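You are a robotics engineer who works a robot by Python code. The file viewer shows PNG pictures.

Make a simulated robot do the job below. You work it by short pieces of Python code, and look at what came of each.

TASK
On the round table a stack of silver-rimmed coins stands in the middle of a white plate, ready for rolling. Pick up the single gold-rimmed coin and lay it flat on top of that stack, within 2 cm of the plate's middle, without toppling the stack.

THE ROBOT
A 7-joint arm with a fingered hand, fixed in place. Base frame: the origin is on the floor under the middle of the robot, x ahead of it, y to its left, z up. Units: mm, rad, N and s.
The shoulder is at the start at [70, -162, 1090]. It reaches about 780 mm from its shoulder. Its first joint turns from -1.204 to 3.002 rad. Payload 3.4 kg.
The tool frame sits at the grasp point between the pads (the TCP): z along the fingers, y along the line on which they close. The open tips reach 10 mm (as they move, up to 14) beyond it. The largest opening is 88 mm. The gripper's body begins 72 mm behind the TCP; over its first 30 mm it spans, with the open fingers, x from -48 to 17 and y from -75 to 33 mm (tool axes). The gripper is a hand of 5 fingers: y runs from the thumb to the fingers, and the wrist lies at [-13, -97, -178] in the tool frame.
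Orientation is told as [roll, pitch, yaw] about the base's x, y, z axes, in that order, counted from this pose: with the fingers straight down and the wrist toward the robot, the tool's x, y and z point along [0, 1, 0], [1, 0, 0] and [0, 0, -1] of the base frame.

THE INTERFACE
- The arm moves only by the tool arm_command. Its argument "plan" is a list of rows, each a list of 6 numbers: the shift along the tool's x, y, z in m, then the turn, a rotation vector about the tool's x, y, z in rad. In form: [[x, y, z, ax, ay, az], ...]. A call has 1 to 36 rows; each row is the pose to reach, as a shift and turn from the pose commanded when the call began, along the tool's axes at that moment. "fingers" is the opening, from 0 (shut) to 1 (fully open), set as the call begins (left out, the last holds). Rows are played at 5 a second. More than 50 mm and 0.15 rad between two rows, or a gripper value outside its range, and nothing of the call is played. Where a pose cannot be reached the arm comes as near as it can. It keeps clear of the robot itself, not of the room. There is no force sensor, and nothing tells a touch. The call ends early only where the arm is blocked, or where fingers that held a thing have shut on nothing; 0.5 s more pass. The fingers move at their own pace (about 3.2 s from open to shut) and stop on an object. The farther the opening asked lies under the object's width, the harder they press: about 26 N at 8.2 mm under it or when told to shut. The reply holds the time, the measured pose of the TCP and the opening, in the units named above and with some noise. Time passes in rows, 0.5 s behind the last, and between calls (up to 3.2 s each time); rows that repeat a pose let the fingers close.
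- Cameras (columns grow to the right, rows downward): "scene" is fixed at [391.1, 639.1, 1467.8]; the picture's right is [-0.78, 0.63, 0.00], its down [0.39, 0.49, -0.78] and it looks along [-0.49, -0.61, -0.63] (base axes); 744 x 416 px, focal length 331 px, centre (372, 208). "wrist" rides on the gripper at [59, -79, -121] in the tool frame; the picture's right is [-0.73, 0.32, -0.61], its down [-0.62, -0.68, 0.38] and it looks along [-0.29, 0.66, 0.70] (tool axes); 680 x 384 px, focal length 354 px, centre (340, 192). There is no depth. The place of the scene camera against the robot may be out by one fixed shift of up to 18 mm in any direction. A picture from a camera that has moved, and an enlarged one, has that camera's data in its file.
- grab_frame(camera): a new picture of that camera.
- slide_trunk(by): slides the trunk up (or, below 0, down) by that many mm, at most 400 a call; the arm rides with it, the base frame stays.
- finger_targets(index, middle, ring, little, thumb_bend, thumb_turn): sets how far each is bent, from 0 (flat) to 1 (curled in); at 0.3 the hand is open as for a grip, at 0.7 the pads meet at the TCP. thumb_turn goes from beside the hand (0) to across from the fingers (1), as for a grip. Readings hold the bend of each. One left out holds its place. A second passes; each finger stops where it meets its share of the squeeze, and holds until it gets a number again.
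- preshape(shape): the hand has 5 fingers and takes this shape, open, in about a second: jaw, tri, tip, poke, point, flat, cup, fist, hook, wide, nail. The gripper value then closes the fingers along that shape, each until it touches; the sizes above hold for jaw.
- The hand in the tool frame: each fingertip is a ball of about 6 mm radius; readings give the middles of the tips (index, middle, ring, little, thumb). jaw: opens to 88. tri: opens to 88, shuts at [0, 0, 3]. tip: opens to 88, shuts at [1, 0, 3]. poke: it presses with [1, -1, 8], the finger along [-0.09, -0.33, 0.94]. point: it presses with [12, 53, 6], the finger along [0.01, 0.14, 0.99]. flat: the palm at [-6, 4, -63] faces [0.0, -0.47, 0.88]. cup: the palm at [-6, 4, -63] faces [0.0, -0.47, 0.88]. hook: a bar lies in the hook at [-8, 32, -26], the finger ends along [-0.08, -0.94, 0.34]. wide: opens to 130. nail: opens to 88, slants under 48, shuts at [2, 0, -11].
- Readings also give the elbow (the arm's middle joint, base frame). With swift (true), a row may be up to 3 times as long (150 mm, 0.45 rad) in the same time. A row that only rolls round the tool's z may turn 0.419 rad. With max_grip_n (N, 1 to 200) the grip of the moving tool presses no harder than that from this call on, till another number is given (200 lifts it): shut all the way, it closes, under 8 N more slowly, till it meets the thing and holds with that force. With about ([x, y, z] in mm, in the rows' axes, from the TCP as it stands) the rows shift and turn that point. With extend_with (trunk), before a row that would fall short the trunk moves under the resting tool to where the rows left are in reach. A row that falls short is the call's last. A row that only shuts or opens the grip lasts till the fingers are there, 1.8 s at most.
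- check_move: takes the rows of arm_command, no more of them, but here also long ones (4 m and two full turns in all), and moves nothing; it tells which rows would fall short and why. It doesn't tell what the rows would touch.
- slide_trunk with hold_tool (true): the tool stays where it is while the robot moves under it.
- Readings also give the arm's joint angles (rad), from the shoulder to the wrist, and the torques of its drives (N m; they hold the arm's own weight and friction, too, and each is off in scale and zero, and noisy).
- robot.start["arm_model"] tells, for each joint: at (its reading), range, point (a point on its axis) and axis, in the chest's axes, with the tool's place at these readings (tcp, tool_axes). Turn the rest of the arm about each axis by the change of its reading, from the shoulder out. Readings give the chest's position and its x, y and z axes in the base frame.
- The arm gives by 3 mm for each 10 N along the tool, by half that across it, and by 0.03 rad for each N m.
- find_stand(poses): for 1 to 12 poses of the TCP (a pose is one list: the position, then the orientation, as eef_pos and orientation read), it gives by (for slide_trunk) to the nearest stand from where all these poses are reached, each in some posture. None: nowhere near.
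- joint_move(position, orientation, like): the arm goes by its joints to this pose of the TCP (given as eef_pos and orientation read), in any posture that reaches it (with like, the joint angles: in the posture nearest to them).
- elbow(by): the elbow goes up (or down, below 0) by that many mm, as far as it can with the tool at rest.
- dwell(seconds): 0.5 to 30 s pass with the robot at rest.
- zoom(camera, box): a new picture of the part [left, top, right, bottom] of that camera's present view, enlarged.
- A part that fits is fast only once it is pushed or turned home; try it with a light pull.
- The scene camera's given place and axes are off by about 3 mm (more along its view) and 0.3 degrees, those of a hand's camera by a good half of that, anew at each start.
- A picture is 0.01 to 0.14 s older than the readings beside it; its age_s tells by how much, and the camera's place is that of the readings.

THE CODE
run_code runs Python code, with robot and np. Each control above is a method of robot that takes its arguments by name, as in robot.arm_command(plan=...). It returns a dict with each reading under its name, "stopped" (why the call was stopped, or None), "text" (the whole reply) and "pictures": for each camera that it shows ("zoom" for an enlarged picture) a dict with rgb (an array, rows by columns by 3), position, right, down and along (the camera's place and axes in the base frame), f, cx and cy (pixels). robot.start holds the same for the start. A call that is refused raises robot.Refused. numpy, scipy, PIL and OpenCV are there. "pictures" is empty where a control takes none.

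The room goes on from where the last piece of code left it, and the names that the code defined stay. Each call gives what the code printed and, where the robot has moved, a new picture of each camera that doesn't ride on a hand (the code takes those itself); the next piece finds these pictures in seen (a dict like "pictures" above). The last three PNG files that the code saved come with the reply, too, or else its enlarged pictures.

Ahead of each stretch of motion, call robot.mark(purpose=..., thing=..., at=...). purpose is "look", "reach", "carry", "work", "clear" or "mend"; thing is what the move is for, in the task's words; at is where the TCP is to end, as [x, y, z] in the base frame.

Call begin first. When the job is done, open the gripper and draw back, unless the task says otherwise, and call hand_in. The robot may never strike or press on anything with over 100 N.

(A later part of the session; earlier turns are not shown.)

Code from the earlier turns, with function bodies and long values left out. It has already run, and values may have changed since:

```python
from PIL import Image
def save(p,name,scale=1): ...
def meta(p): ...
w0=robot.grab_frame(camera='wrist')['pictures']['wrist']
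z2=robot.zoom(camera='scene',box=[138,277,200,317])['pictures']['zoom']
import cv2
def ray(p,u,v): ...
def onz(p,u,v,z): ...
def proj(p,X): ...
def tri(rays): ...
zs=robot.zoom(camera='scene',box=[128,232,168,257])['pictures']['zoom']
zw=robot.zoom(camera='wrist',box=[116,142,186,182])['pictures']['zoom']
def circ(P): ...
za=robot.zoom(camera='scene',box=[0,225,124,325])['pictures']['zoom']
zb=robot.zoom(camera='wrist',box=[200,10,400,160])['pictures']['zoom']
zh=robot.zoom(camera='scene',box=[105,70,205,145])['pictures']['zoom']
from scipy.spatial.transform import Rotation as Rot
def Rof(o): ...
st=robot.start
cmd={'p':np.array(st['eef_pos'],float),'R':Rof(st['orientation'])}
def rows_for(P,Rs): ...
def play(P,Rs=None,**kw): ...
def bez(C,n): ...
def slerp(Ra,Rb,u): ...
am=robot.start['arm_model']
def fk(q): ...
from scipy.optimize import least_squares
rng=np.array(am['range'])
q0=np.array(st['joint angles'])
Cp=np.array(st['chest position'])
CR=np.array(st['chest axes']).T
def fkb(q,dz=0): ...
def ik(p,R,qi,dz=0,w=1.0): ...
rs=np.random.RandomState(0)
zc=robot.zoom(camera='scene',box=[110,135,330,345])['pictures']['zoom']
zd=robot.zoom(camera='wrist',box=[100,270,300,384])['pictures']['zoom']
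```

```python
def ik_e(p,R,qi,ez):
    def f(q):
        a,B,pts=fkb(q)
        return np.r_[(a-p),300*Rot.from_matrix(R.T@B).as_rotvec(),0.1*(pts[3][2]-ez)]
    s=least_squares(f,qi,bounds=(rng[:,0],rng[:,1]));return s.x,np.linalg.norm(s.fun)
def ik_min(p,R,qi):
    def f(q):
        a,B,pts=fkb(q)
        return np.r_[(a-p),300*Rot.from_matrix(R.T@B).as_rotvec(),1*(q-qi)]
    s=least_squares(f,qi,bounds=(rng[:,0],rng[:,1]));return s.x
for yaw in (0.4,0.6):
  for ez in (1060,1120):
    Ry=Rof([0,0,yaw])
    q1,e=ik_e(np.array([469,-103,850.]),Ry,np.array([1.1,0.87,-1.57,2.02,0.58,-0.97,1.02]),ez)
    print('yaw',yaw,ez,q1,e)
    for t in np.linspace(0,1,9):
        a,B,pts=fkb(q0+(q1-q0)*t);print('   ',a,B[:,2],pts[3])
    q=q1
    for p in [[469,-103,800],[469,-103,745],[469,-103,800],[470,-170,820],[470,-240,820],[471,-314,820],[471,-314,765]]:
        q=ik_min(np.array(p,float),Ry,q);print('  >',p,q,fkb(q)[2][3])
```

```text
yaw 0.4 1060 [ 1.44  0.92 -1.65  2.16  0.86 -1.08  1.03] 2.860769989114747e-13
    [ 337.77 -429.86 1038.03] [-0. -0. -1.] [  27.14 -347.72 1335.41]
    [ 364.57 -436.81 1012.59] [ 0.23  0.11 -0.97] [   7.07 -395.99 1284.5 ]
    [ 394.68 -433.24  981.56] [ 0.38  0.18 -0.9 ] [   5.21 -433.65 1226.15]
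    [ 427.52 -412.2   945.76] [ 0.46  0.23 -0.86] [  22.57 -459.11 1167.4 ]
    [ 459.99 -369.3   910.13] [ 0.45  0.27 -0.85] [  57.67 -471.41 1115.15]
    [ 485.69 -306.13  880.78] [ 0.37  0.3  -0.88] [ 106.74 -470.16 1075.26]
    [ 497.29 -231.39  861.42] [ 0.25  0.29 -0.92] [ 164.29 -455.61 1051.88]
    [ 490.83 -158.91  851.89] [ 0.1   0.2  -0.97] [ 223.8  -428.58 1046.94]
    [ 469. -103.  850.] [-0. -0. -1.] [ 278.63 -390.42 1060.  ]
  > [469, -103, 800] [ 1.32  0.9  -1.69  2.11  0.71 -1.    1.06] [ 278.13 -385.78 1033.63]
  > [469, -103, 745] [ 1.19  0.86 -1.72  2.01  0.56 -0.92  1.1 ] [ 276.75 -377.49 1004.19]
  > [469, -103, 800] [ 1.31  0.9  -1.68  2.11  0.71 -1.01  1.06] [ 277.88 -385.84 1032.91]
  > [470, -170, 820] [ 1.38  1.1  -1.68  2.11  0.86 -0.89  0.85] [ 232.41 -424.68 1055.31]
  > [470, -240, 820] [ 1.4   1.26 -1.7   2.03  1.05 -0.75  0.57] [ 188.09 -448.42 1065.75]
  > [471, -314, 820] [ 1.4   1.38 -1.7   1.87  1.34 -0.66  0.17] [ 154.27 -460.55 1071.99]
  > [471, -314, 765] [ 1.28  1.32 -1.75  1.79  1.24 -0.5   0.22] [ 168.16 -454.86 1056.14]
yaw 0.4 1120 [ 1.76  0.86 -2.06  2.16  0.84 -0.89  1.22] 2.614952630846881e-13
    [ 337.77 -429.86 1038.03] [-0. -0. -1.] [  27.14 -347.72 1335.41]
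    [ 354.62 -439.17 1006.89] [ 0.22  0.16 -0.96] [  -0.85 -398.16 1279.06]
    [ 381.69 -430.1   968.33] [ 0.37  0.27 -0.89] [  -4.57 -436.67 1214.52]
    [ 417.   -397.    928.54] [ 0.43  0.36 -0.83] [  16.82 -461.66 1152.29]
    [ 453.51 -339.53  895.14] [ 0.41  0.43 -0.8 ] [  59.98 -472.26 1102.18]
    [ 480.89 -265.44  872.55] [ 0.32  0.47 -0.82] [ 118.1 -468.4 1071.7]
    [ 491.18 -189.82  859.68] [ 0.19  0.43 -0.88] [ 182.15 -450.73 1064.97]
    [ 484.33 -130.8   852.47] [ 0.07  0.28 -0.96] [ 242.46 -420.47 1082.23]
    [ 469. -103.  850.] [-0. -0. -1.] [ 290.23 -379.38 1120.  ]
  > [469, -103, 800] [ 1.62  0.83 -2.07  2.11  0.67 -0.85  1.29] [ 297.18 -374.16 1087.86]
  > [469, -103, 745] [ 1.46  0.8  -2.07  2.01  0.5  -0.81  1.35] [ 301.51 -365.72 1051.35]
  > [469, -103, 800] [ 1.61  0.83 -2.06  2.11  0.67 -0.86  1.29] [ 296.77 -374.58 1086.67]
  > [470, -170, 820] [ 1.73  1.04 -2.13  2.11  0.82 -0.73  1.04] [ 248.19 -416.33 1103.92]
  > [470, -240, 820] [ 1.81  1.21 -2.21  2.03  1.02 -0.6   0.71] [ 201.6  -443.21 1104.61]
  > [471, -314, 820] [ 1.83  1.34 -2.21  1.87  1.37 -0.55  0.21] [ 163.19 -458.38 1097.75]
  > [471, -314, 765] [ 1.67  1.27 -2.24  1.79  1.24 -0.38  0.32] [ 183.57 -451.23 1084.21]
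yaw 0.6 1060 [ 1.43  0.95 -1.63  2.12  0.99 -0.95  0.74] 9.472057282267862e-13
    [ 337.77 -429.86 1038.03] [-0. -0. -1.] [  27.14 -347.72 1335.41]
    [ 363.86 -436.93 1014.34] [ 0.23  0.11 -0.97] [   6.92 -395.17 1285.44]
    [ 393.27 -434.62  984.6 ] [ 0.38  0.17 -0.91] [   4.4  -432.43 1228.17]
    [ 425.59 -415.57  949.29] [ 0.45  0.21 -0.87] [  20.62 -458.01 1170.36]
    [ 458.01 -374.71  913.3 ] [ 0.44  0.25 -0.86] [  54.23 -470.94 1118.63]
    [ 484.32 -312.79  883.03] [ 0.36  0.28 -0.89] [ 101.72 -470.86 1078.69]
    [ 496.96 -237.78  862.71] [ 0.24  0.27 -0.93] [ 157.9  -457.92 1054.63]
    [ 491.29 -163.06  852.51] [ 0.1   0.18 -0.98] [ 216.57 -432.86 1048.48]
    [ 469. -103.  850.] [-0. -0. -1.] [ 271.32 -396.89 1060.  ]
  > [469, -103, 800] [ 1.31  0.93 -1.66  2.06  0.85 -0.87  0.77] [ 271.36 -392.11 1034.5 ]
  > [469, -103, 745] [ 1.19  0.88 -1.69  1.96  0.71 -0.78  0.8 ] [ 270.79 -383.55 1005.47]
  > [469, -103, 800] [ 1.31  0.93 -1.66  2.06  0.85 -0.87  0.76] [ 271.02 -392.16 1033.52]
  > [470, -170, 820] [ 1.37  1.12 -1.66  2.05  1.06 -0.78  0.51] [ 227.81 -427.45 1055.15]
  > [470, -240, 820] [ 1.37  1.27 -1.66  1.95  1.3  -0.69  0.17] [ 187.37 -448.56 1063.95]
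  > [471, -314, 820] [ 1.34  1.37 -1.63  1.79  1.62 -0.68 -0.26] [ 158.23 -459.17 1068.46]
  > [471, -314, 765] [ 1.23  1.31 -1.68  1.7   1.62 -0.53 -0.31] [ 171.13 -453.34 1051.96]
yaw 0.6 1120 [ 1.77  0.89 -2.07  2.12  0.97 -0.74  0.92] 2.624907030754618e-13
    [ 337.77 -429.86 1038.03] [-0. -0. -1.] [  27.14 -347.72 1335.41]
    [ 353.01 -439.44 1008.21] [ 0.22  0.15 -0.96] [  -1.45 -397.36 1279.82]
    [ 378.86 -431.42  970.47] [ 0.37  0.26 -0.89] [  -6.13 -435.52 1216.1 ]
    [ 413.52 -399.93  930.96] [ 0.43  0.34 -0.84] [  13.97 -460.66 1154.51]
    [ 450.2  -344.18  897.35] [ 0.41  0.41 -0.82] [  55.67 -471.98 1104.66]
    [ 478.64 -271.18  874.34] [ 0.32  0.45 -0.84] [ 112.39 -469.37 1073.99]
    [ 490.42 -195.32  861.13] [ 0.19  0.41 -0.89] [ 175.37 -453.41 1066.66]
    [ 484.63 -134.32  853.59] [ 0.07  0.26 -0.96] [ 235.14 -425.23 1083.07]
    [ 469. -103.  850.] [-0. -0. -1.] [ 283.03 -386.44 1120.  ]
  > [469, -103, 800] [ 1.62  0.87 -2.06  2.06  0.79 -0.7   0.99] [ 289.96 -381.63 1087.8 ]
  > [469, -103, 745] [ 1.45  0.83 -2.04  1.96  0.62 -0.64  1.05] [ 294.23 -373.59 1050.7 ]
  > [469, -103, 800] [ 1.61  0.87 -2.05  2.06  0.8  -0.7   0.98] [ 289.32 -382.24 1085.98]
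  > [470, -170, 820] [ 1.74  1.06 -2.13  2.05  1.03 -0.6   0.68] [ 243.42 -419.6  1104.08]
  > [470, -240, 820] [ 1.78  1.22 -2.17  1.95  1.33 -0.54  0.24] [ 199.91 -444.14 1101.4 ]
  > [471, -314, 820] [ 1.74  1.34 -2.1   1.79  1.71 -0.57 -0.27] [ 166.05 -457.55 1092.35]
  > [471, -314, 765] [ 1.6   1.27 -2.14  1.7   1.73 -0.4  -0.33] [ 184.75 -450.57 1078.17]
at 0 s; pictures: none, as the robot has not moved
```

```python
yaw=0.4;Ry=Rof([0,0,yaw])
q1,e=ik_e(np.array([469,-103,850.]),Ry,np.array([1.1,0.87,-1.57,2.02,0.58,-0.97,1.02]),1085)
robot.mark(purpose='reach',thing='gold-rimmed coin',at=[469,-103,752])
r=robot.preshape(shape='nail');print(r['text'])
r=robot.joint_move(position=[469,-103,850],orientation=[0,0,yaw],like=[float(a) for a in q1]);print(r['text'])
cmd['p']=np.array([469,-103,850.]);cmd['R']=Ry
w1=robot.grab_frame(camera='wrist')['pictures']['wrist'];save(w1,'w1.png',2);print(meta(w1))
u,v=proj(w1,[469,-103,752]);print(u,v)
```

```text
time_s: 0.9
eef_pos: [337.0, -431.3, 1038.0]
orientation: [0.001, 0.001, 0.002]
finger_gap: 88.0
shape: nail
bend: [0.31, 0.9, 0.92, 0.92, 0.33, 0.97]
fingertips: [[1.2, 49.1, 1.4], [-6.7, -2.3, -35.2], [-20.6, -6.7, -41.8], [-31.1, -8.1, -46.9], [-0.4, -49.7, 1.2]]
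joint angles: [0.257, 2.564, -0.773, 2.032, -0.229, 0.443, 2.424]
joint torques: [1.56, 8.25, 3.35, -2.0, 0.05, -0.4, -0.05]
elbow: [28.0, -345.0, 1334.0]
trunk travel left (down, up): [-577.0, 363.0]
chest position: [0.1, -3.1, 1090.4]
chest axes: [[1.0, 0.0, 0.0003], [0.0, 1.0, 0.0022], [-0.0003, -0.0022, 1.0]]
time_s: 4.0
eef_pos: [470.4, -104.8, 849.3]
orientation: [-0.002, 0.005, 0.401]
finger_gap: 88.0
shape: nail
bend: [0.3, 0.93, 0.95, 0.96, 0.3, 0.97]
fingertips: [[-0.6, 48.8, 2.0], [-7.1, -3.4, -38.7], [-21.5, -6.0, -46.0], [-31.1, -7.3, -52.4], [-0.4, -49.7, 1.2]]
joint angles: [1.524, 0.911, -1.752, 2.162, 0.86, -1.033, 1.066]
joint torques: [9.1, 0.26, 5.38, 1.54, -0.37, 0.33, -0.08]
elbow: [282.6, -387.7, 1073.7]
trunk travel left (down, up): [-577.0, 363.0]
chest position: [0.0, -1.3, 1090.3]
chest axes: [[1.0, 0.0, -0.0007], [0.0, 1.0, 0.0018], [0.0007, -0.0018, 1.0]]
{'position': array([374. , -80.7, 971.3]), 'right': array([ 0.58, -0.54,  0.61]), 'down': array([-0.38, -0.84, -0.38]), 'along': array([ 0.72, -0.01, -0.7 ]), 'f': 354.1, 'cx': 340.0, 'cy': 192.0, 'age_s': 0.05}
234.68245005171605 297.2959578313685
at 4 s; pictures: scene, w1.png
```

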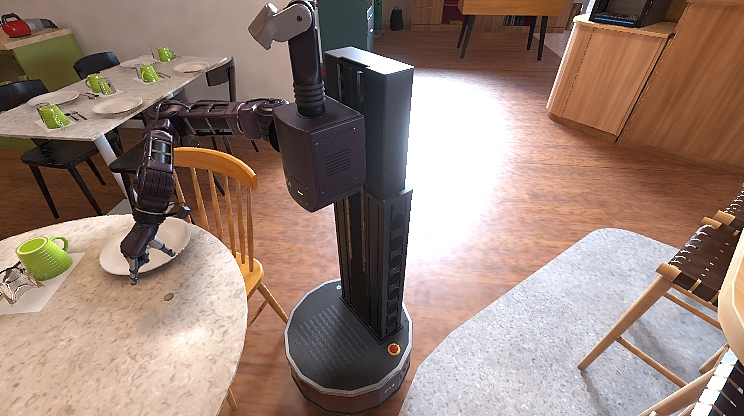

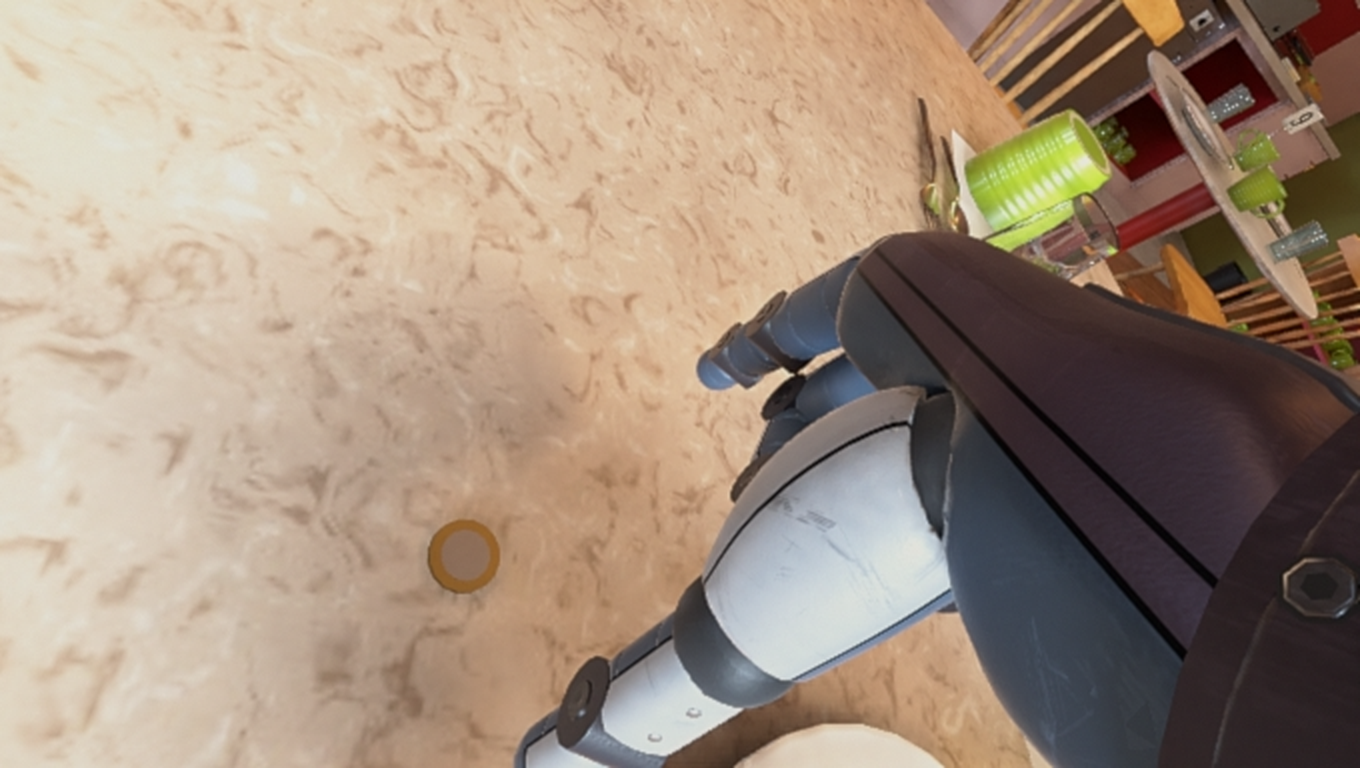

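```python
def zoomat(cam,X,half,ref):
    u,v=proj(ref,X);W,H=(680,384) if cam=='wrist' else (744,416)
    b=[int(u-half*W/H),int(v-half),int(u+half*W/H),int(v+half)]
    b=[max(0,b[0]),max(0,b[1]),min(W,b[2]),min(H,b[3])]
    return robot.zoom(camera=cam,box=b)['pictures']['zoom']
sc=st['pictures']['scene']
c1=robot.zoom(camera='wrist',box=[175,246,289,310])['pictures']['zoom'];save(c1,'c1.png',2)
print(tri([ray(z2,368.5,205),ray(w1,232.5,277.5)]))
for z in (745,750,755,760): print(onz(w1,232.5,277.5,z))
s1=zoomat('scene',[470,-104,830],35,sc)
tips=np.array(r['eef_pos'])+np.array(r['fingertips'])@Rof(r['orientation']).T
def overlay(p,Xs,name,s=2):
    im=cv2.resize(p['rgb'].copy(),None,fx=s,fy=s,interpolation=cv2.INTER_CUBIC)
    for t in proj(p,np.array(Xs)): cv2.circle(im,tuple(int(s*a) for a in t),3,(0,255,0),1)
    Image.fromarray(im).save(name)
overlay(s1,tips,'s1.png');overlay(w1,tips,'w1.png');r1=r
```

```text
(array([470.73, -91.49, 759.42]), [array([ 0.47, -0.17,  0.23]), array([-0.47,  0.17, -0.23])])
[477.93 -92.41 745.  ]
[475.64 -92.15 750.  ]
[473.34 -91.9  755.  ]
[471.05 -91.64 760.  ]
at 4 s; pictures: c1.png, s1.png, w1.png
```

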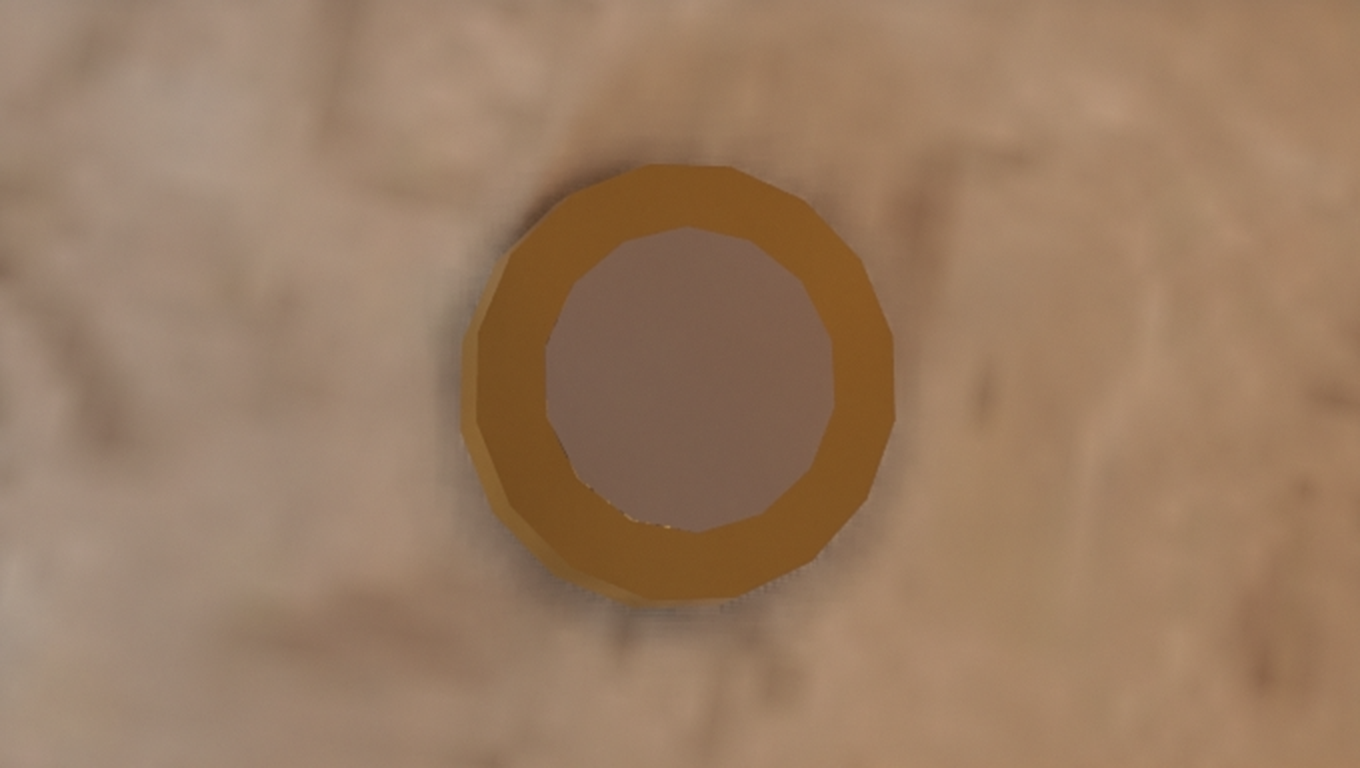

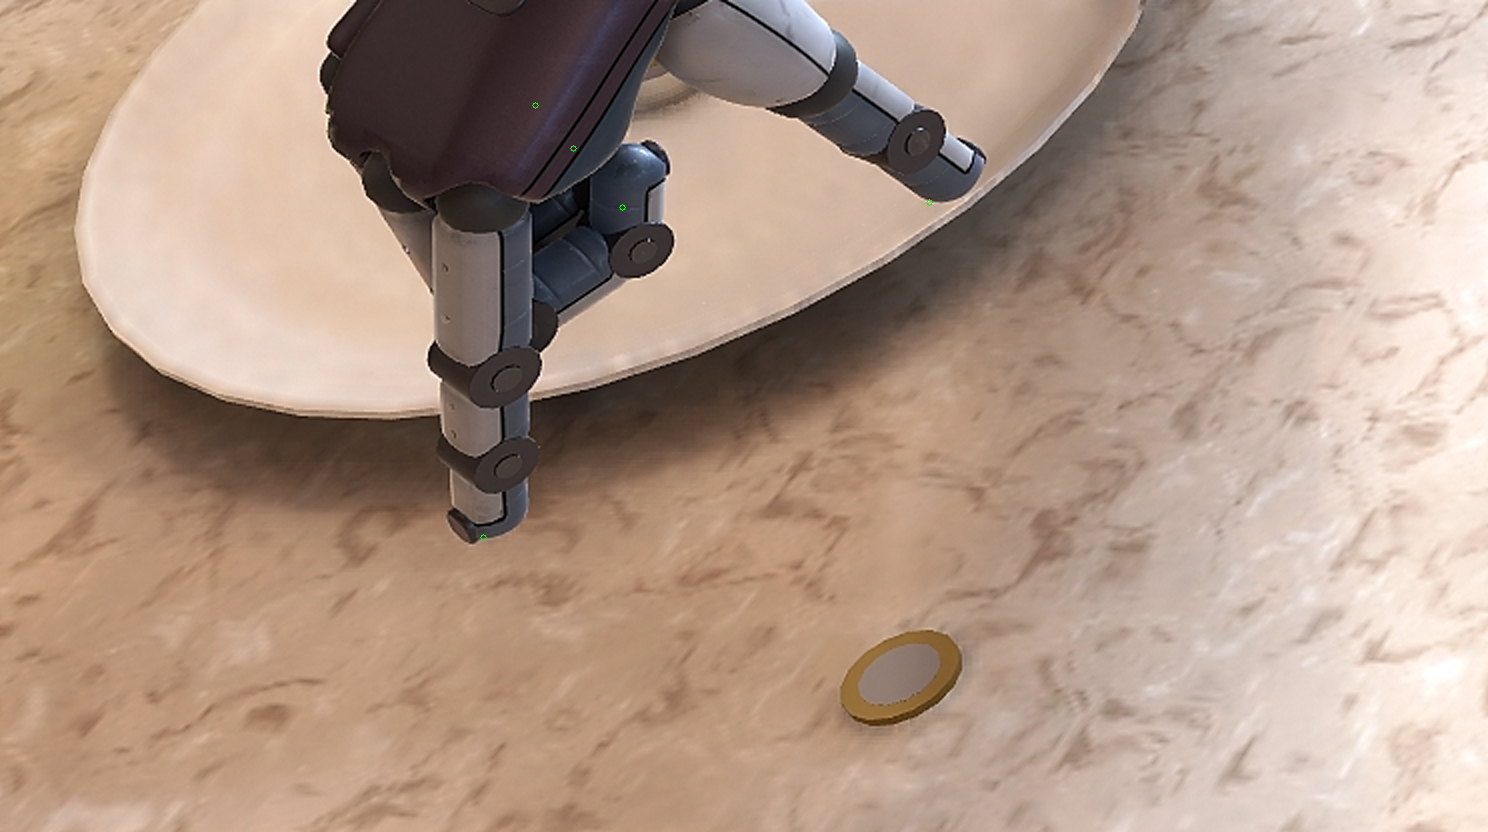

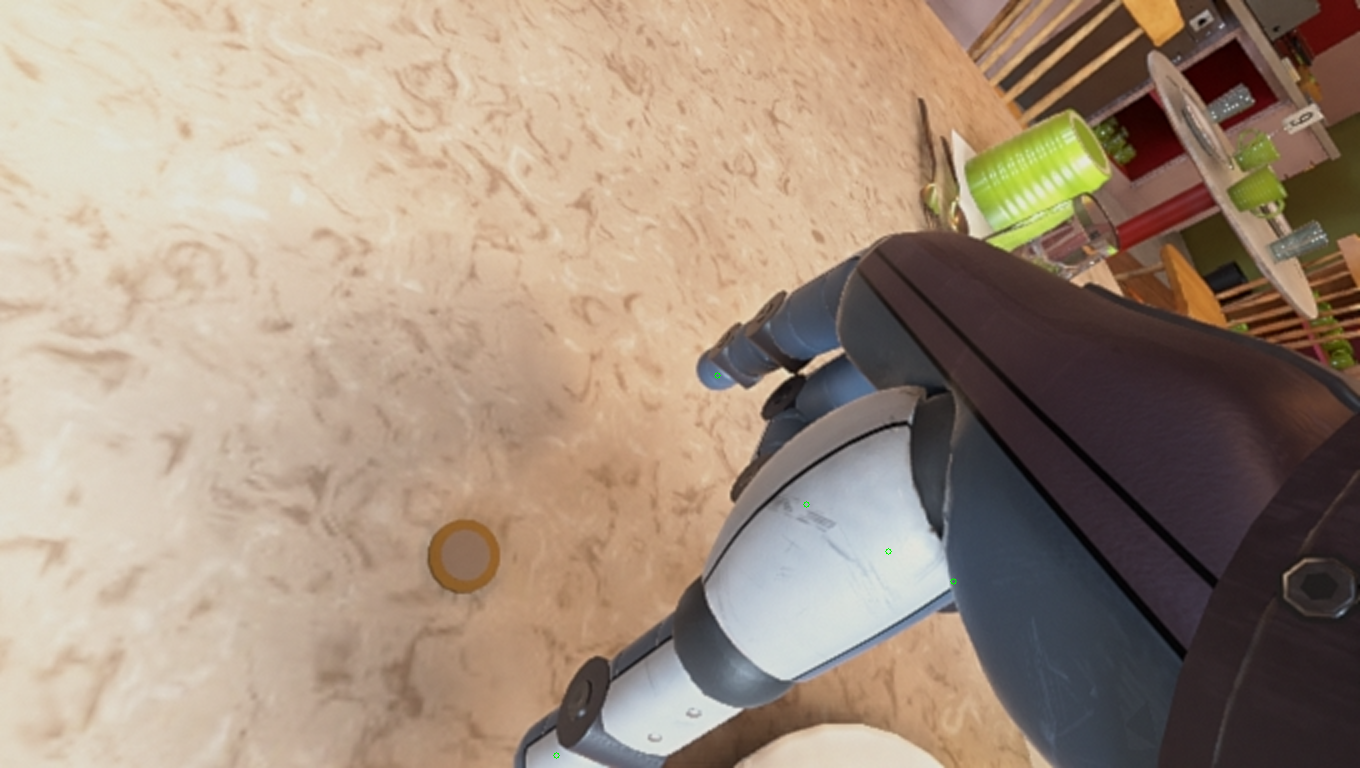

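```python
cp=[(650,164),(731,167),(805,200),(861,259),(893,336),(895,420),(868,499),(812,562),(737,597),(651,600),(571,568),(511,504),(478,422),(478,334),(511,255),(573,195)]
for z in (745,750,755,760): print(z,circ([onz(c1,u/2,v/2,z) for u,v in cp]))
tips0=np.array(st['eef_pos'])+np.array(st['fingertips'])@Rof(st['orientation']).T
obs=[(zh,tips0[0],(497,765)),(zh,tips0[4],(925,645)),(s1,tips[0],(492,507)),(s1,tips[4],(946,170)),(s1,tips[1],(630,176))]
for p,X,(u,v) in obs:
    o,d=ray(p,u/2,v/2);print((np.eye(3)-np.outer(d,d))@(X-o),d)
```

```text
745 (array([478.25, -92.62]), np.float64(24.165074247855404), np.float64(0.026113797253397242))
750 (array([475.95, -92.36]), np.float64(23.631157450497206), np.float64(0.025536824269467427))
755 (array([473.65, -92.1 ]), np.float64(23.0972406531507), np.float64(0.024959851285532516))
760 (array([471.34, -91.83]), np.float64(22.563323855806555), np.float64(0.024382878301594628))
[ 4.08  2.19 -5.58] [-0.01 -0.93 -0.37]
[ 6.92  1.39 -5.29] [-0.1  -0.93 -0.37]
[ 3.44  3.41 -3.35] [ 0.13 -0.76 -0.64]
[ 5.43  3.22 -3.77] [ 0.03 -0.78 -0.63]
[ 3.44  3.37 -3.97] [ 0.08 -0.79 -0.6 ]
at 4 s; pictures: none, as the robot has not moved
```

```python
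robot.mark(purpose='reach',thing='gold-rimmed coin',at=[474.5,-92,752])
P,u=bez([cmd['p'],[474.5,-92,820],[474.5,-92,770]],10)
r=play(P,fingers=33.5/88)
def tipsof(r): return np.array(r['eef_pos'])+np.array(r['fingertips'])@Rof(r['orientation']).T
g=robot.grab_frame(camera='wrist');w2=g['pictures']['wrist'];r2=r
tips=tipsof(r);print(tips)
c2=zoomat('wrist',[474.5,-92,762],70,w2);overlay(c2,list(tips)+[[474.5,-92,753]],'c2.png')
s2=zoomat('scene',[470,-95,770],20,sc);overlay(s2,np.array(list(tips)+[[474.5,-92,753]])-[4.3,3,-4.5],'s2.png')
```

```text
time_s: 7.0
eef_pos: [474.2, -92.0, 769.6]
orientation: [0.0, 0.001, 0.4]
finger_gap: 33.8
shape: nail
bend: [0.63, 0.93, 0.95, 0.96, 0.44, 1.0]
fingertips: [[0.9, 23.1, -11.2], [-7.1, -3.4, -38.7], [-21.5, -6.0, -46.0], [-31.1, -7.3, -52.4], [0.9, -22.8, -12.5]]
joint angles: [1.335, 0.827, -1.803, 2.04, 0.621, -0.941, 1.159]
joint torques: [9.04, 0.97, 5.09, 2.63, -0.39, 0.1, -0.04]
elbow: [294.3, -369.8, 1029.2]
joints allow a turn about the tool's z of: [2.269, -0.524]
trunk travel left (down, up): [-577.0, 363.0]
chest position: [0.1, -1.1, 1090.1]
chest axes: [[1.0, 0.0, -0.0007], [0.0, 1.0, 0.0017], [0.0007, -0.0017, 1.0]]
stopped None cmd [474.5 -92.  770. ]
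[[ 495.14  -82.17  780.78]
 [ 473.87  -99.85  808.3 ]
 [ 477.09 -114.12  815.61]
 [ 479.64 -123.47  822.01]
 [ 452.86 -100.04  782.12]]
at 7 s; pictures: scene, c2.png, s2.png
```

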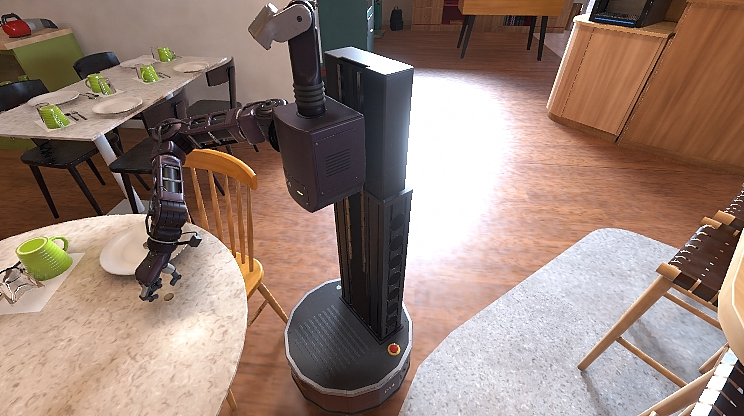

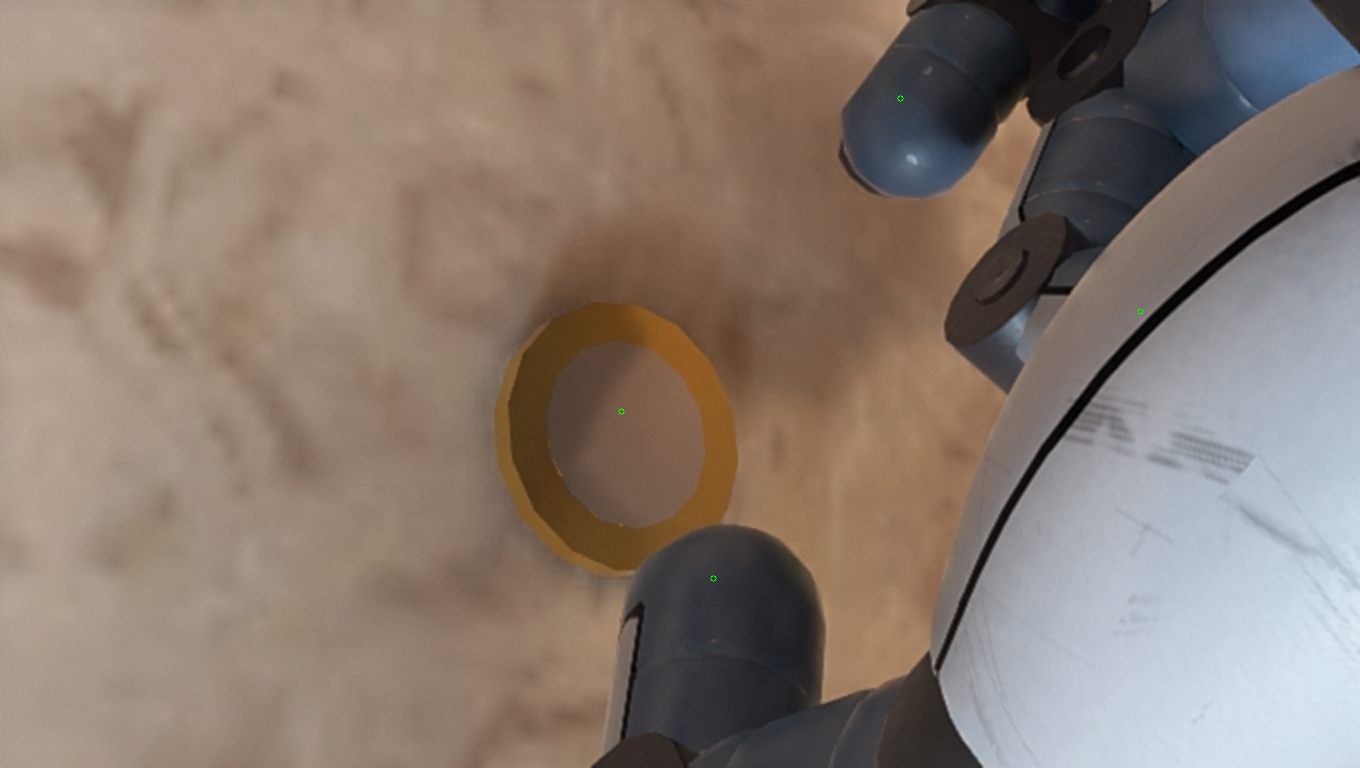

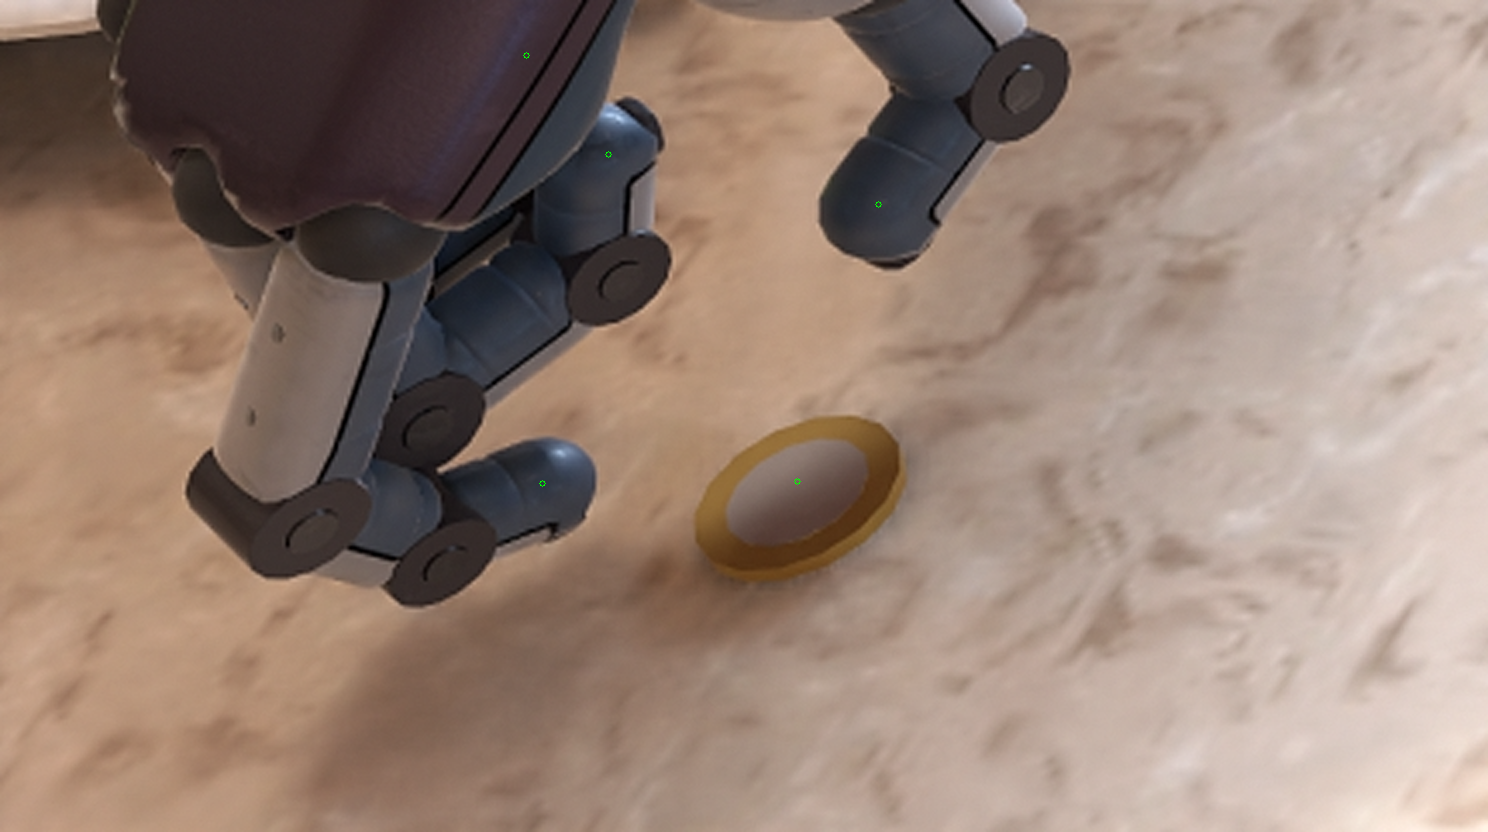

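```python
print(g.keys(),g['text'])
ti=zoomat('wrist',tips[0],32,w2);tt=zoomat('wrist',tips[4],32,w2)
overlay(ti,tips,'ti.png');overlay(tt,tips,'tt.png')
print(ti['position'],tt['position'],c2['position'],w2['position'])
```

```text
dict_keys(['stopped', 'text', 'taken', 'pictures']) taken
[377.8 -70.6 890.4] [377.8 -70.6 890.4] [377.8 -70.6 890.4] [377.8 -70.6 890.4]
at 7 s; pictures: ti.png, tt.png
```

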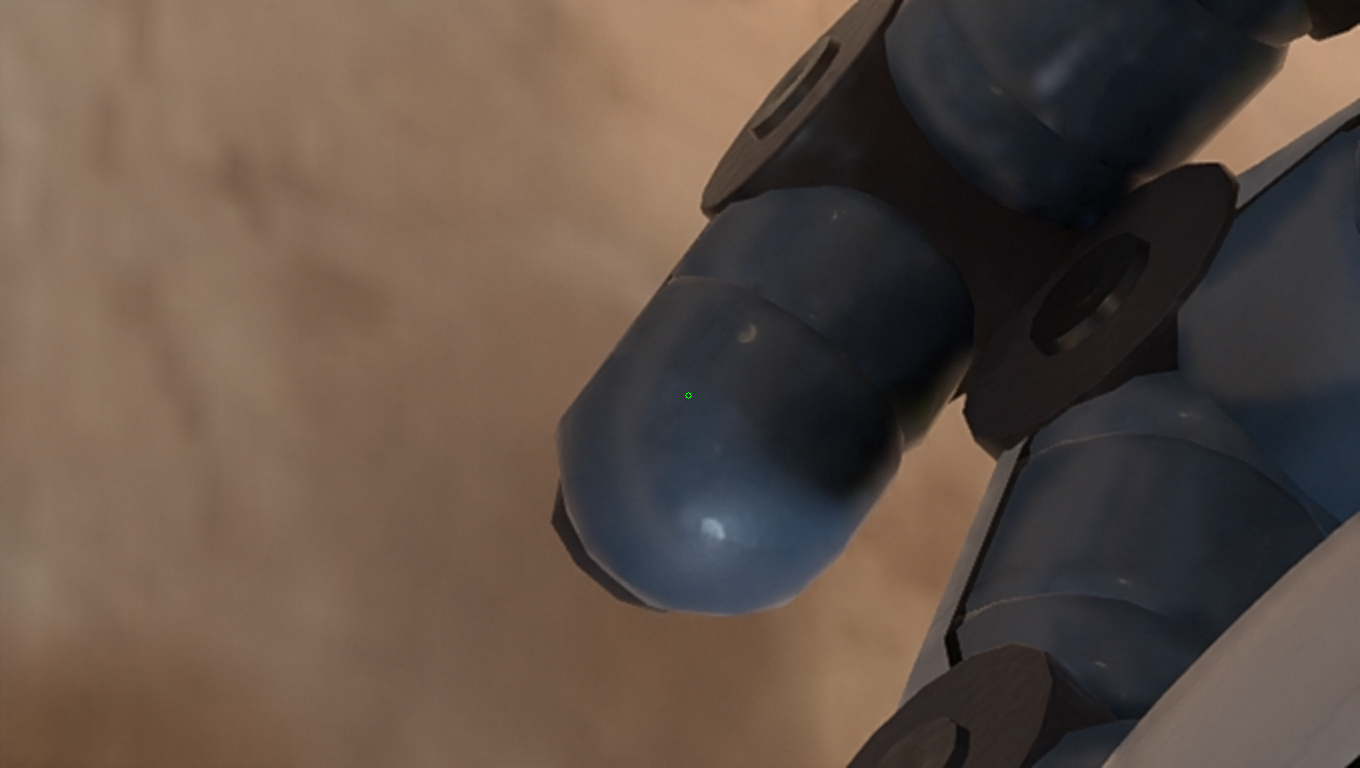

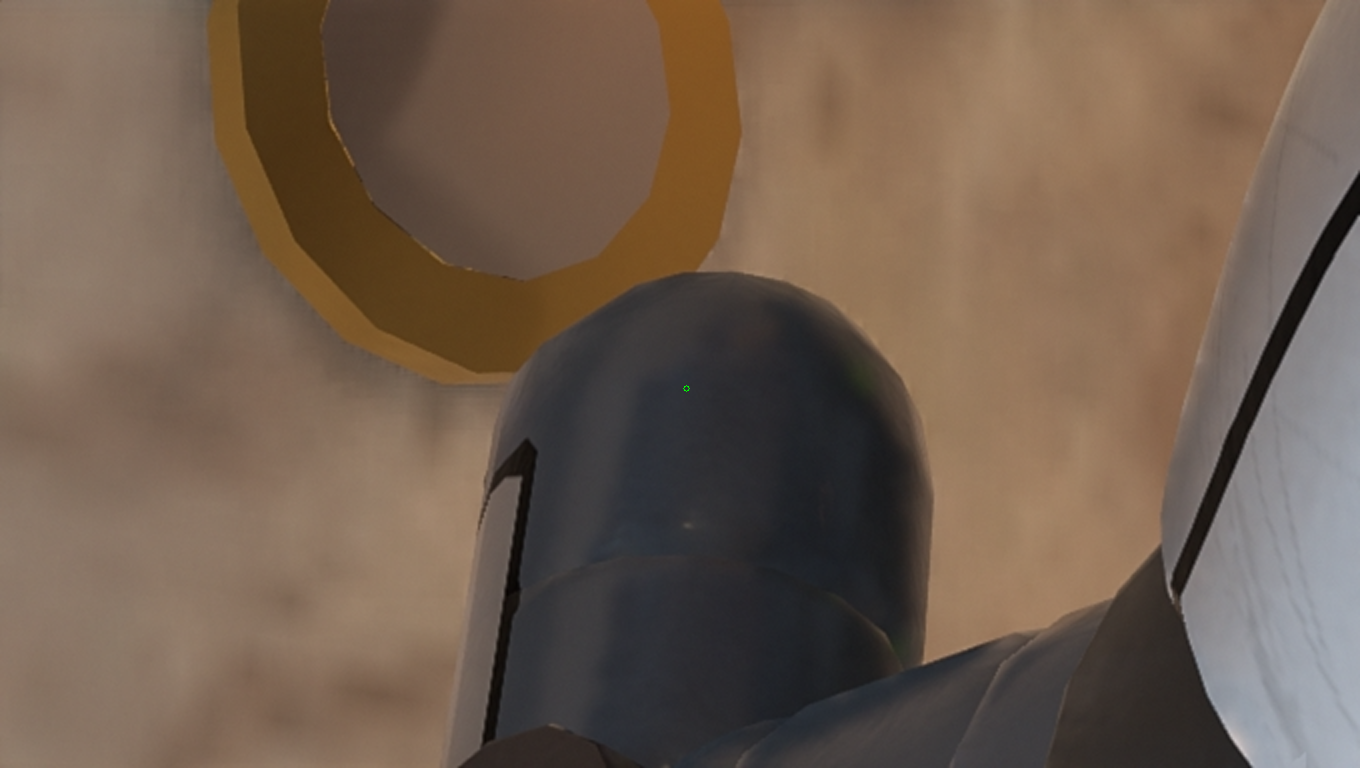

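```python
def corr(p,x):
    k=0 if np.linalg.norm(np.array(p['position'])-sc['position'])<1 else 6
    M=np.array([p['right'],p['down'],p['along']]).T
    M2=M@Rot.from_rotvec(x[k+3:k+6]).as_matrix()
    q=dict(p);q['position']=np.array(p['position'])+M@x[k:k+3];q['right'],q['down'],q['along']=M2.T
    return q
tips1=tipsof(r1);tips2=tipsof(r2)
fix=[(zh,tips0[0],(497,765),1),(zh,tips0[4],(925,645),1.3),(s1,tips1[0],(492,507),.7),(s1,tips1[4],(946,170),.7),(s1,tips1[1],(630,176),.7),
     (s2,tips2[0],(547,484),.5),(s2,tips2[4],(878,207),.5),(s2,tips2[1],(610,150),.5),
     (ti,tips2[0],(718,452),.4),(tt,tips2[4],(712,490),.4)]
# free points: 0 coin, 1 stack, 2,3 napkin
free=[(z2,0,(369*2,205.5*2),.3),(c1,0,(686.5,382),.5),(c2,0,(624,436),.4),(zs,1,(365*2,201*2),.3),(zw,1,(351*2,181*2),.8),
      (za,2,(535/.75,172/.75),.7),(zb,2,(412/.75,528/.75),1),(za,3,(249/.75,539/.75),.7),(zb,3,(213/.75,100/.75),1)]
def perp(p,uv,X):
    o,d=ray(p,uv[0]/2,uv[1]/2);return (np.eye(3)-np.outer(d,d))@(X-o)
def res(x,usesize=True):
    Pn=x[12:].reshape(-1,3);out=[x[0:3]/9,x[3:6]/0.004,x[6:9]/1.8,x[9:12]/0.003]
    for p,X,uv,s in fix: out.append(perp(corr(p,x),uv,X)/s)
    for p,i,uv,s in free: out.append(perp(corr(p,x),uv,Pn[i])/s)
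    out.append([(Pn[2,2]-Pn[3,2])/.2,(Pn[0,2]-2.3-(Pn[2,2]-.7))/.7])
    if usesize:
        out.append([(circ([onz(corr(c1,x),u/2,v/2,Pn[0,2]) for u,v in cp])[1]-23.25)/.07,(circ([onz(corr(zw,x),u,v,Pn[1,2]) for u,v in spts])[1]-25.75)/.12])
    return np.concatenate(out)
spts=[(337,82),(383,90),(426,112),(457,146),(472,185),(469,223),(448,255),(413,275),(367,280),(318,271),(274,248),(243,214),(230,176),(233,138),(256,106),(292,87)]
x0=np.r_[np.zeros(12),474,-92,753,472,-314,772,620,-413,751,730,-248,751]
for us in (False,True):
    s=least_squares(res,x0,args=(us,),x_scale='jac');xc=s.x
    sd=np.sqrt(np.diag(np.linalg.inv(s.jac.T@s.jac)))
    print(s.cost,xc[:3],xc[3:6]*1000,xc[6:9],xc[9:12]*1000);print(xc[12:].reshape(-1,3));print(sd[12:18])
print((tips2[0]+tips2[4])/2)
```

```text
11.64608512569005 [-1.36  4.93  1.96] [-1.33 -2.07 -1.68] [-0.85 -2.54  1.49] [-2.   -0.98 -2.42]
[[ 474.87  -90.9   752.36]
 [ 474.3  -311.92  769.61]
 [ 625.2  -412.24  750.86]
 [ 733.78 -245.31  750.86]]
[0.39 0.47 0.67 0.64 1.1  0.93]
12.249342898982055 [-1.27  4.63  2.15] [-1.64 -2.25 -1.79] [-0.84 -2.48  1.59] [-1.72 -0.98 -2.29]
[[ 474.86  -90.85  752.47]
 [ 474.38 -312.08  769.39]
 [ 625.26 -412.14  750.92]
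 [ 733.82 -245.25  750.92]]
[0.39 0.45 0.58 0.63 1.09 0.89]
[474.   -91.11 781.45]
at 7 s; pictures: none, as the robot has not moved
```

```python
robot.mark(purpose='reach',thing='gold-rimmed coin',at=[475.2,-91.8,745])
P=[[475.0,-91.9,764],[475.2,-91.8,756],[475.2,-91.8,750],[475.2,-91.8,747],[475.2,-91.8,745]]
r=play(P);r3=r
def look(r,extra,n,hw=60,hs=16,at=None):
    w=robot.grab_frame(camera='wrist')['pictures']['wrist']
    t=tipsof(r);m=(t[0]+t[4])/2 if at is None else np.array(at)
    c=zoomat('wrist',m,hw,corr(w,xc));overlay(corr(c,xc),[t[0],t[4]]+extra,f'c{n}.png')
    s=zoomat('scene',m,hs,corr(sc,xc));overlay(corr(s,xc),[t[0],t[4]]+extra,f's{n}.png')
    print('tips',t[0],t[4])
    return w,c,s
w3,c3,s3=look(r,[xc[12:15]],3)
```

```text
time_s: 8.3
eef_pos: [474.8, -91.9, 745.0]
orientation: [-0.001, 0.001, 0.402]
finger_gap: 34.0
shape: nail
bend: [0.64, 0.93, 0.95, 0.96, 0.44, 1.0]
fingertips: [[0.9, 23.1, -11.2], [-7.1, -3.4, -38.7], [-21.5, -6.0, -46.0], [-31.1, -7.3, -52.4], [0.9, -22.8, -12.5]]
joint angles: [1.272, 0.808, -1.805, 1.983, 0.562, -0.901, 1.168]
joint torques: [8.31, 1.56, 4.1, 2.54, -0.27, 0.03, -0.04]
elbow: [291.0, -364.9, 1014.6]
joints allow a turn about the tool's z of: [2.269, -0.524]
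trunk travel left (down, up): [-577.0, 363.0]
chest position: [-0.1, -1.0, 1090.1]
chest axes: [[1.0, 0.0, -0.0005], [0.0, 1.0, 0.0016], [0.0005, -0.0016, 1.0]]
stopped None cmd [475.2 -91.8 745. ]
tips [495.71 -82.02 756.18] [453.47 -99.98 757.52]
at 8 s; pictures: scene, c3.png, s3.png
```

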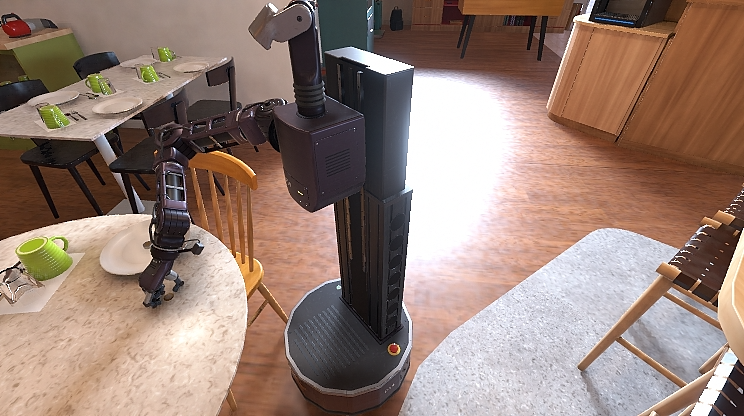

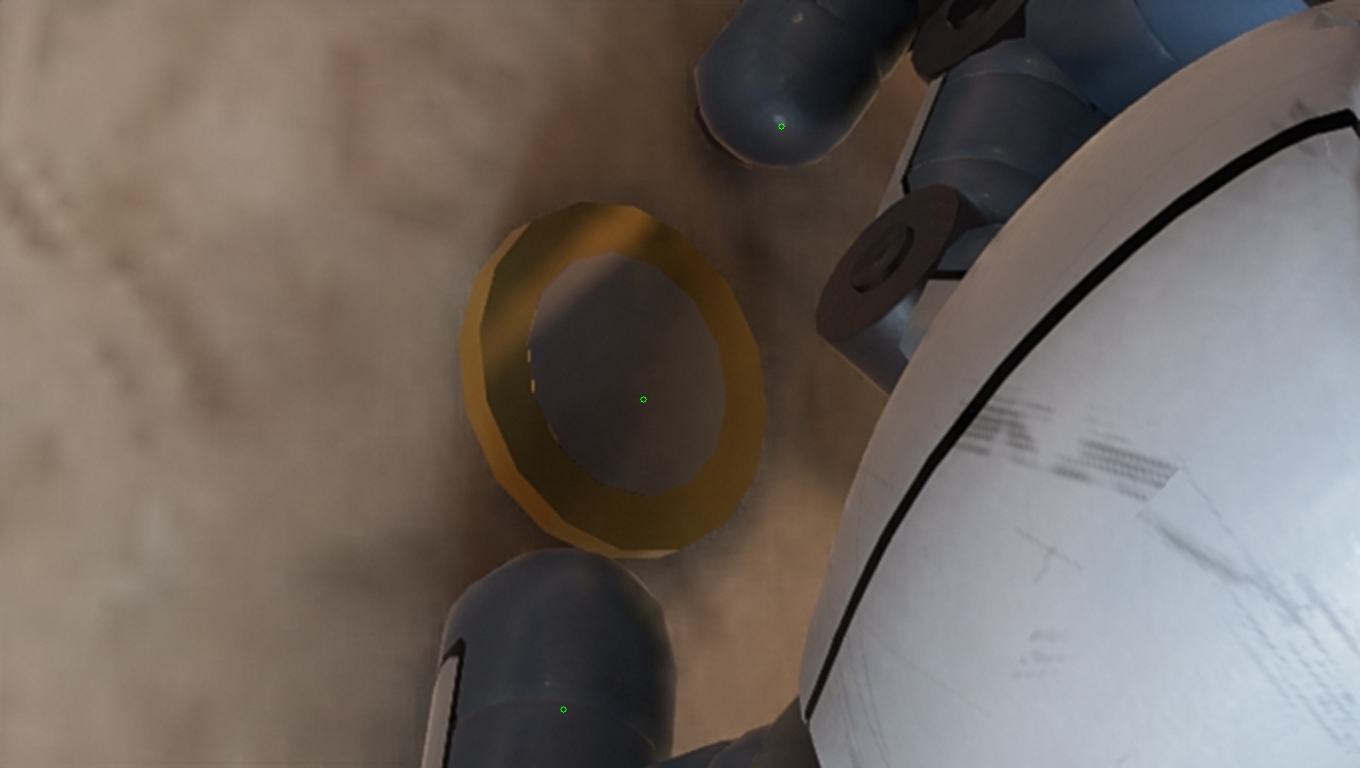

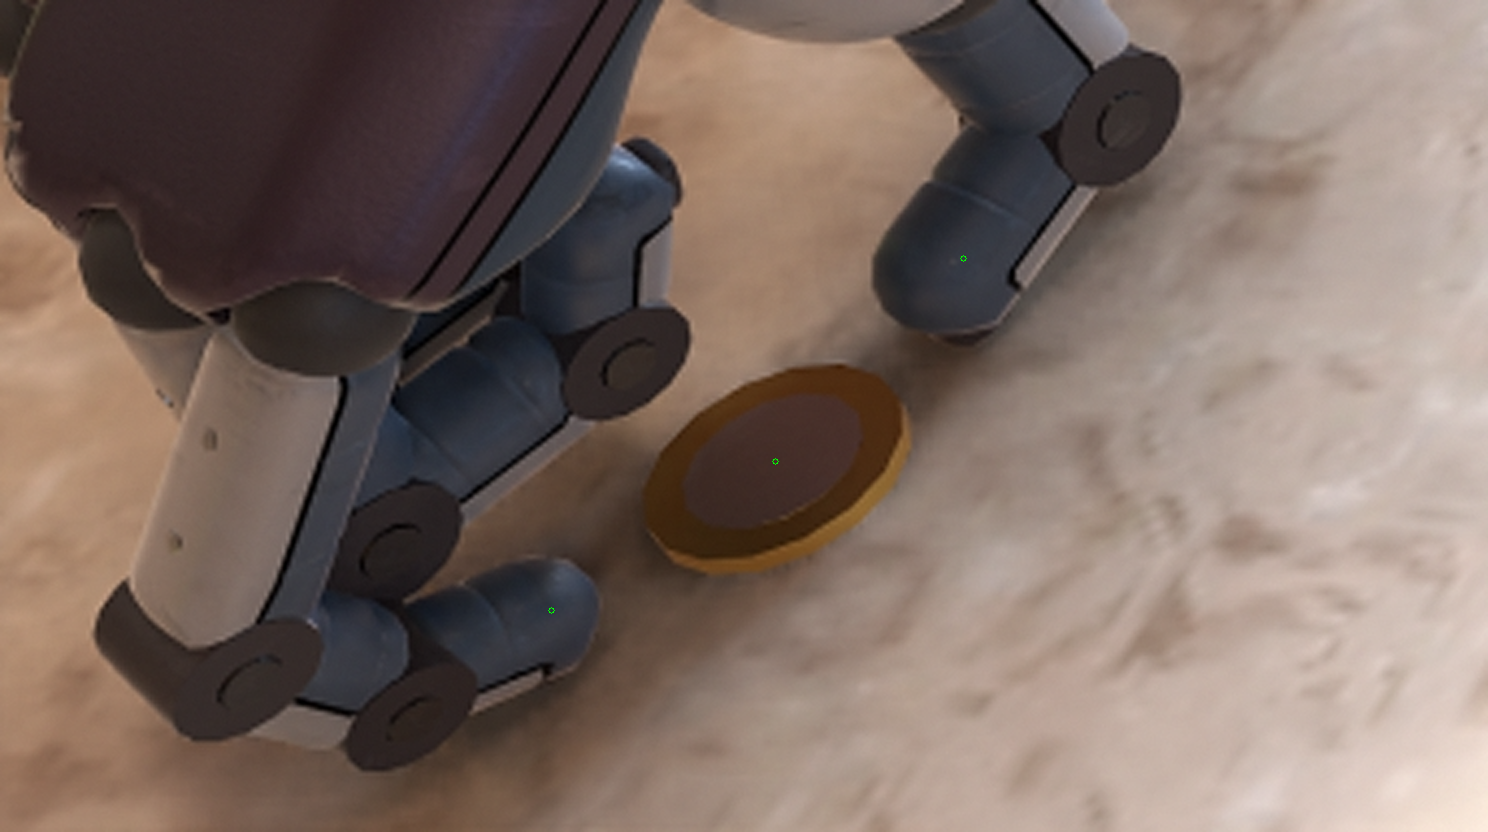

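```python
np.set_printoptions(precision=4)
for rr,w in ((st,w0),(r1,w1),(r2,w2),(r3,w3),(r3,c3)):
    R=Rof(rr['orientation']);print(R.T@(w['position']-rr['eef_pos']),R.T@w['right'],R.T@w['along'],proj(w,tipsof(rr)[[0,4]]).ravel())
print(meta(c3),meta(ti),meta(c2))
print(proj(corr(ti,xc),tips2[0])*2,proj(corr(tt,xc),tips2[4])*2)
def full(p,u,v): 
    f=354.1 if np.linalg.norm(np.array(p['position'])-sc['position'])>1 else 330.8
    c=(340,192) if f>350 else (372,208)
    return (c[0]+(u/2-p['cx'])*f/p['f'],c[1]+(v/2-p['cy'])*f/p['f'])
print(full(ti,718,452),full(tt,712,490),full(c3,779,86),full(c3,560,668))
```

```text
[  58.0763  -78.3041 -119.7637] [-0.7273  0.3206 -0.6067] [-0.2898  0.6579  0.6952] [350.6827 179.8125 275.9126 379.693 ]
[  59.5736  -79.9545 -121.7211] [-0.7255  0.3231 -0.6077] [-0.2884  0.659   0.6947] [358.9685 187.805  278.176  377.5217]
[  57.2506  -80.5775 -120.7195] [-0.7256  0.3228 -0.6076] [-0.2908  0.6564  0.6961] [357.2422 205.9537 323.04   293.4144]
[  59.1849  -78.789  -122.1805] [-0.7275  0.3218 -0.6059] [-0.2899  0.6563  0.6966] [357.4812 212.5442 323.5749 301.3887]
[  59.1849  -78.789  -122.1805] [-0.7275  0.3218 -0.6059] [-0.2899  0.6563  0.6966] [383.1389  46.5403 274.6406 330.8378]
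{'position': array([379.2, -68.1, 867.2]), 'right': array([ 0.5811, -0.5428,  0.6063]), 'down': array([-0.3849, -0.8397, -0.3829]), 'along': array([ 0.717 , -0.0109, -0.697 ]), 'f': 1133.1, 'cx': 327.2, 'cy': -19.2, 'age_s': 0.044} {'position': array([377.8, -70.6, 890.4]), 'right': array([ 0.5805, -0.5424,  0.6073]), 'down': array([-0.3855, -0.8401, -0.3817]), 'along': array([ 0.7172, -0.0125, -0.6968]), 'f': 2124.5, 'cx': 241.0, 'cy': 114.0, 'age_s': 0.045} {'position': array([377.8, -70.6, 890.4]), 'right': array([ 0.5805, -0.5424,  0.6073]), 'down': array([-0.3855, -0.8401, -0.3817]), 'along': array([ 0.7172, -0.0125, -0.6968]), 'f': 970.9, 'cx': 403.1, 'cy': 11.0, 'age_s': 0.045}
[717.0441 456.5728] [713.1153 477.888 ]
(359.6675923746764, 210.6675453047776) (325.1659684631678, 301.8385031772182) (359.46909363692527, 211.43784308534111) (325.24973965228133, 302.3769481952167)
at 8 s; pictures: none, as the robot has not moved
```

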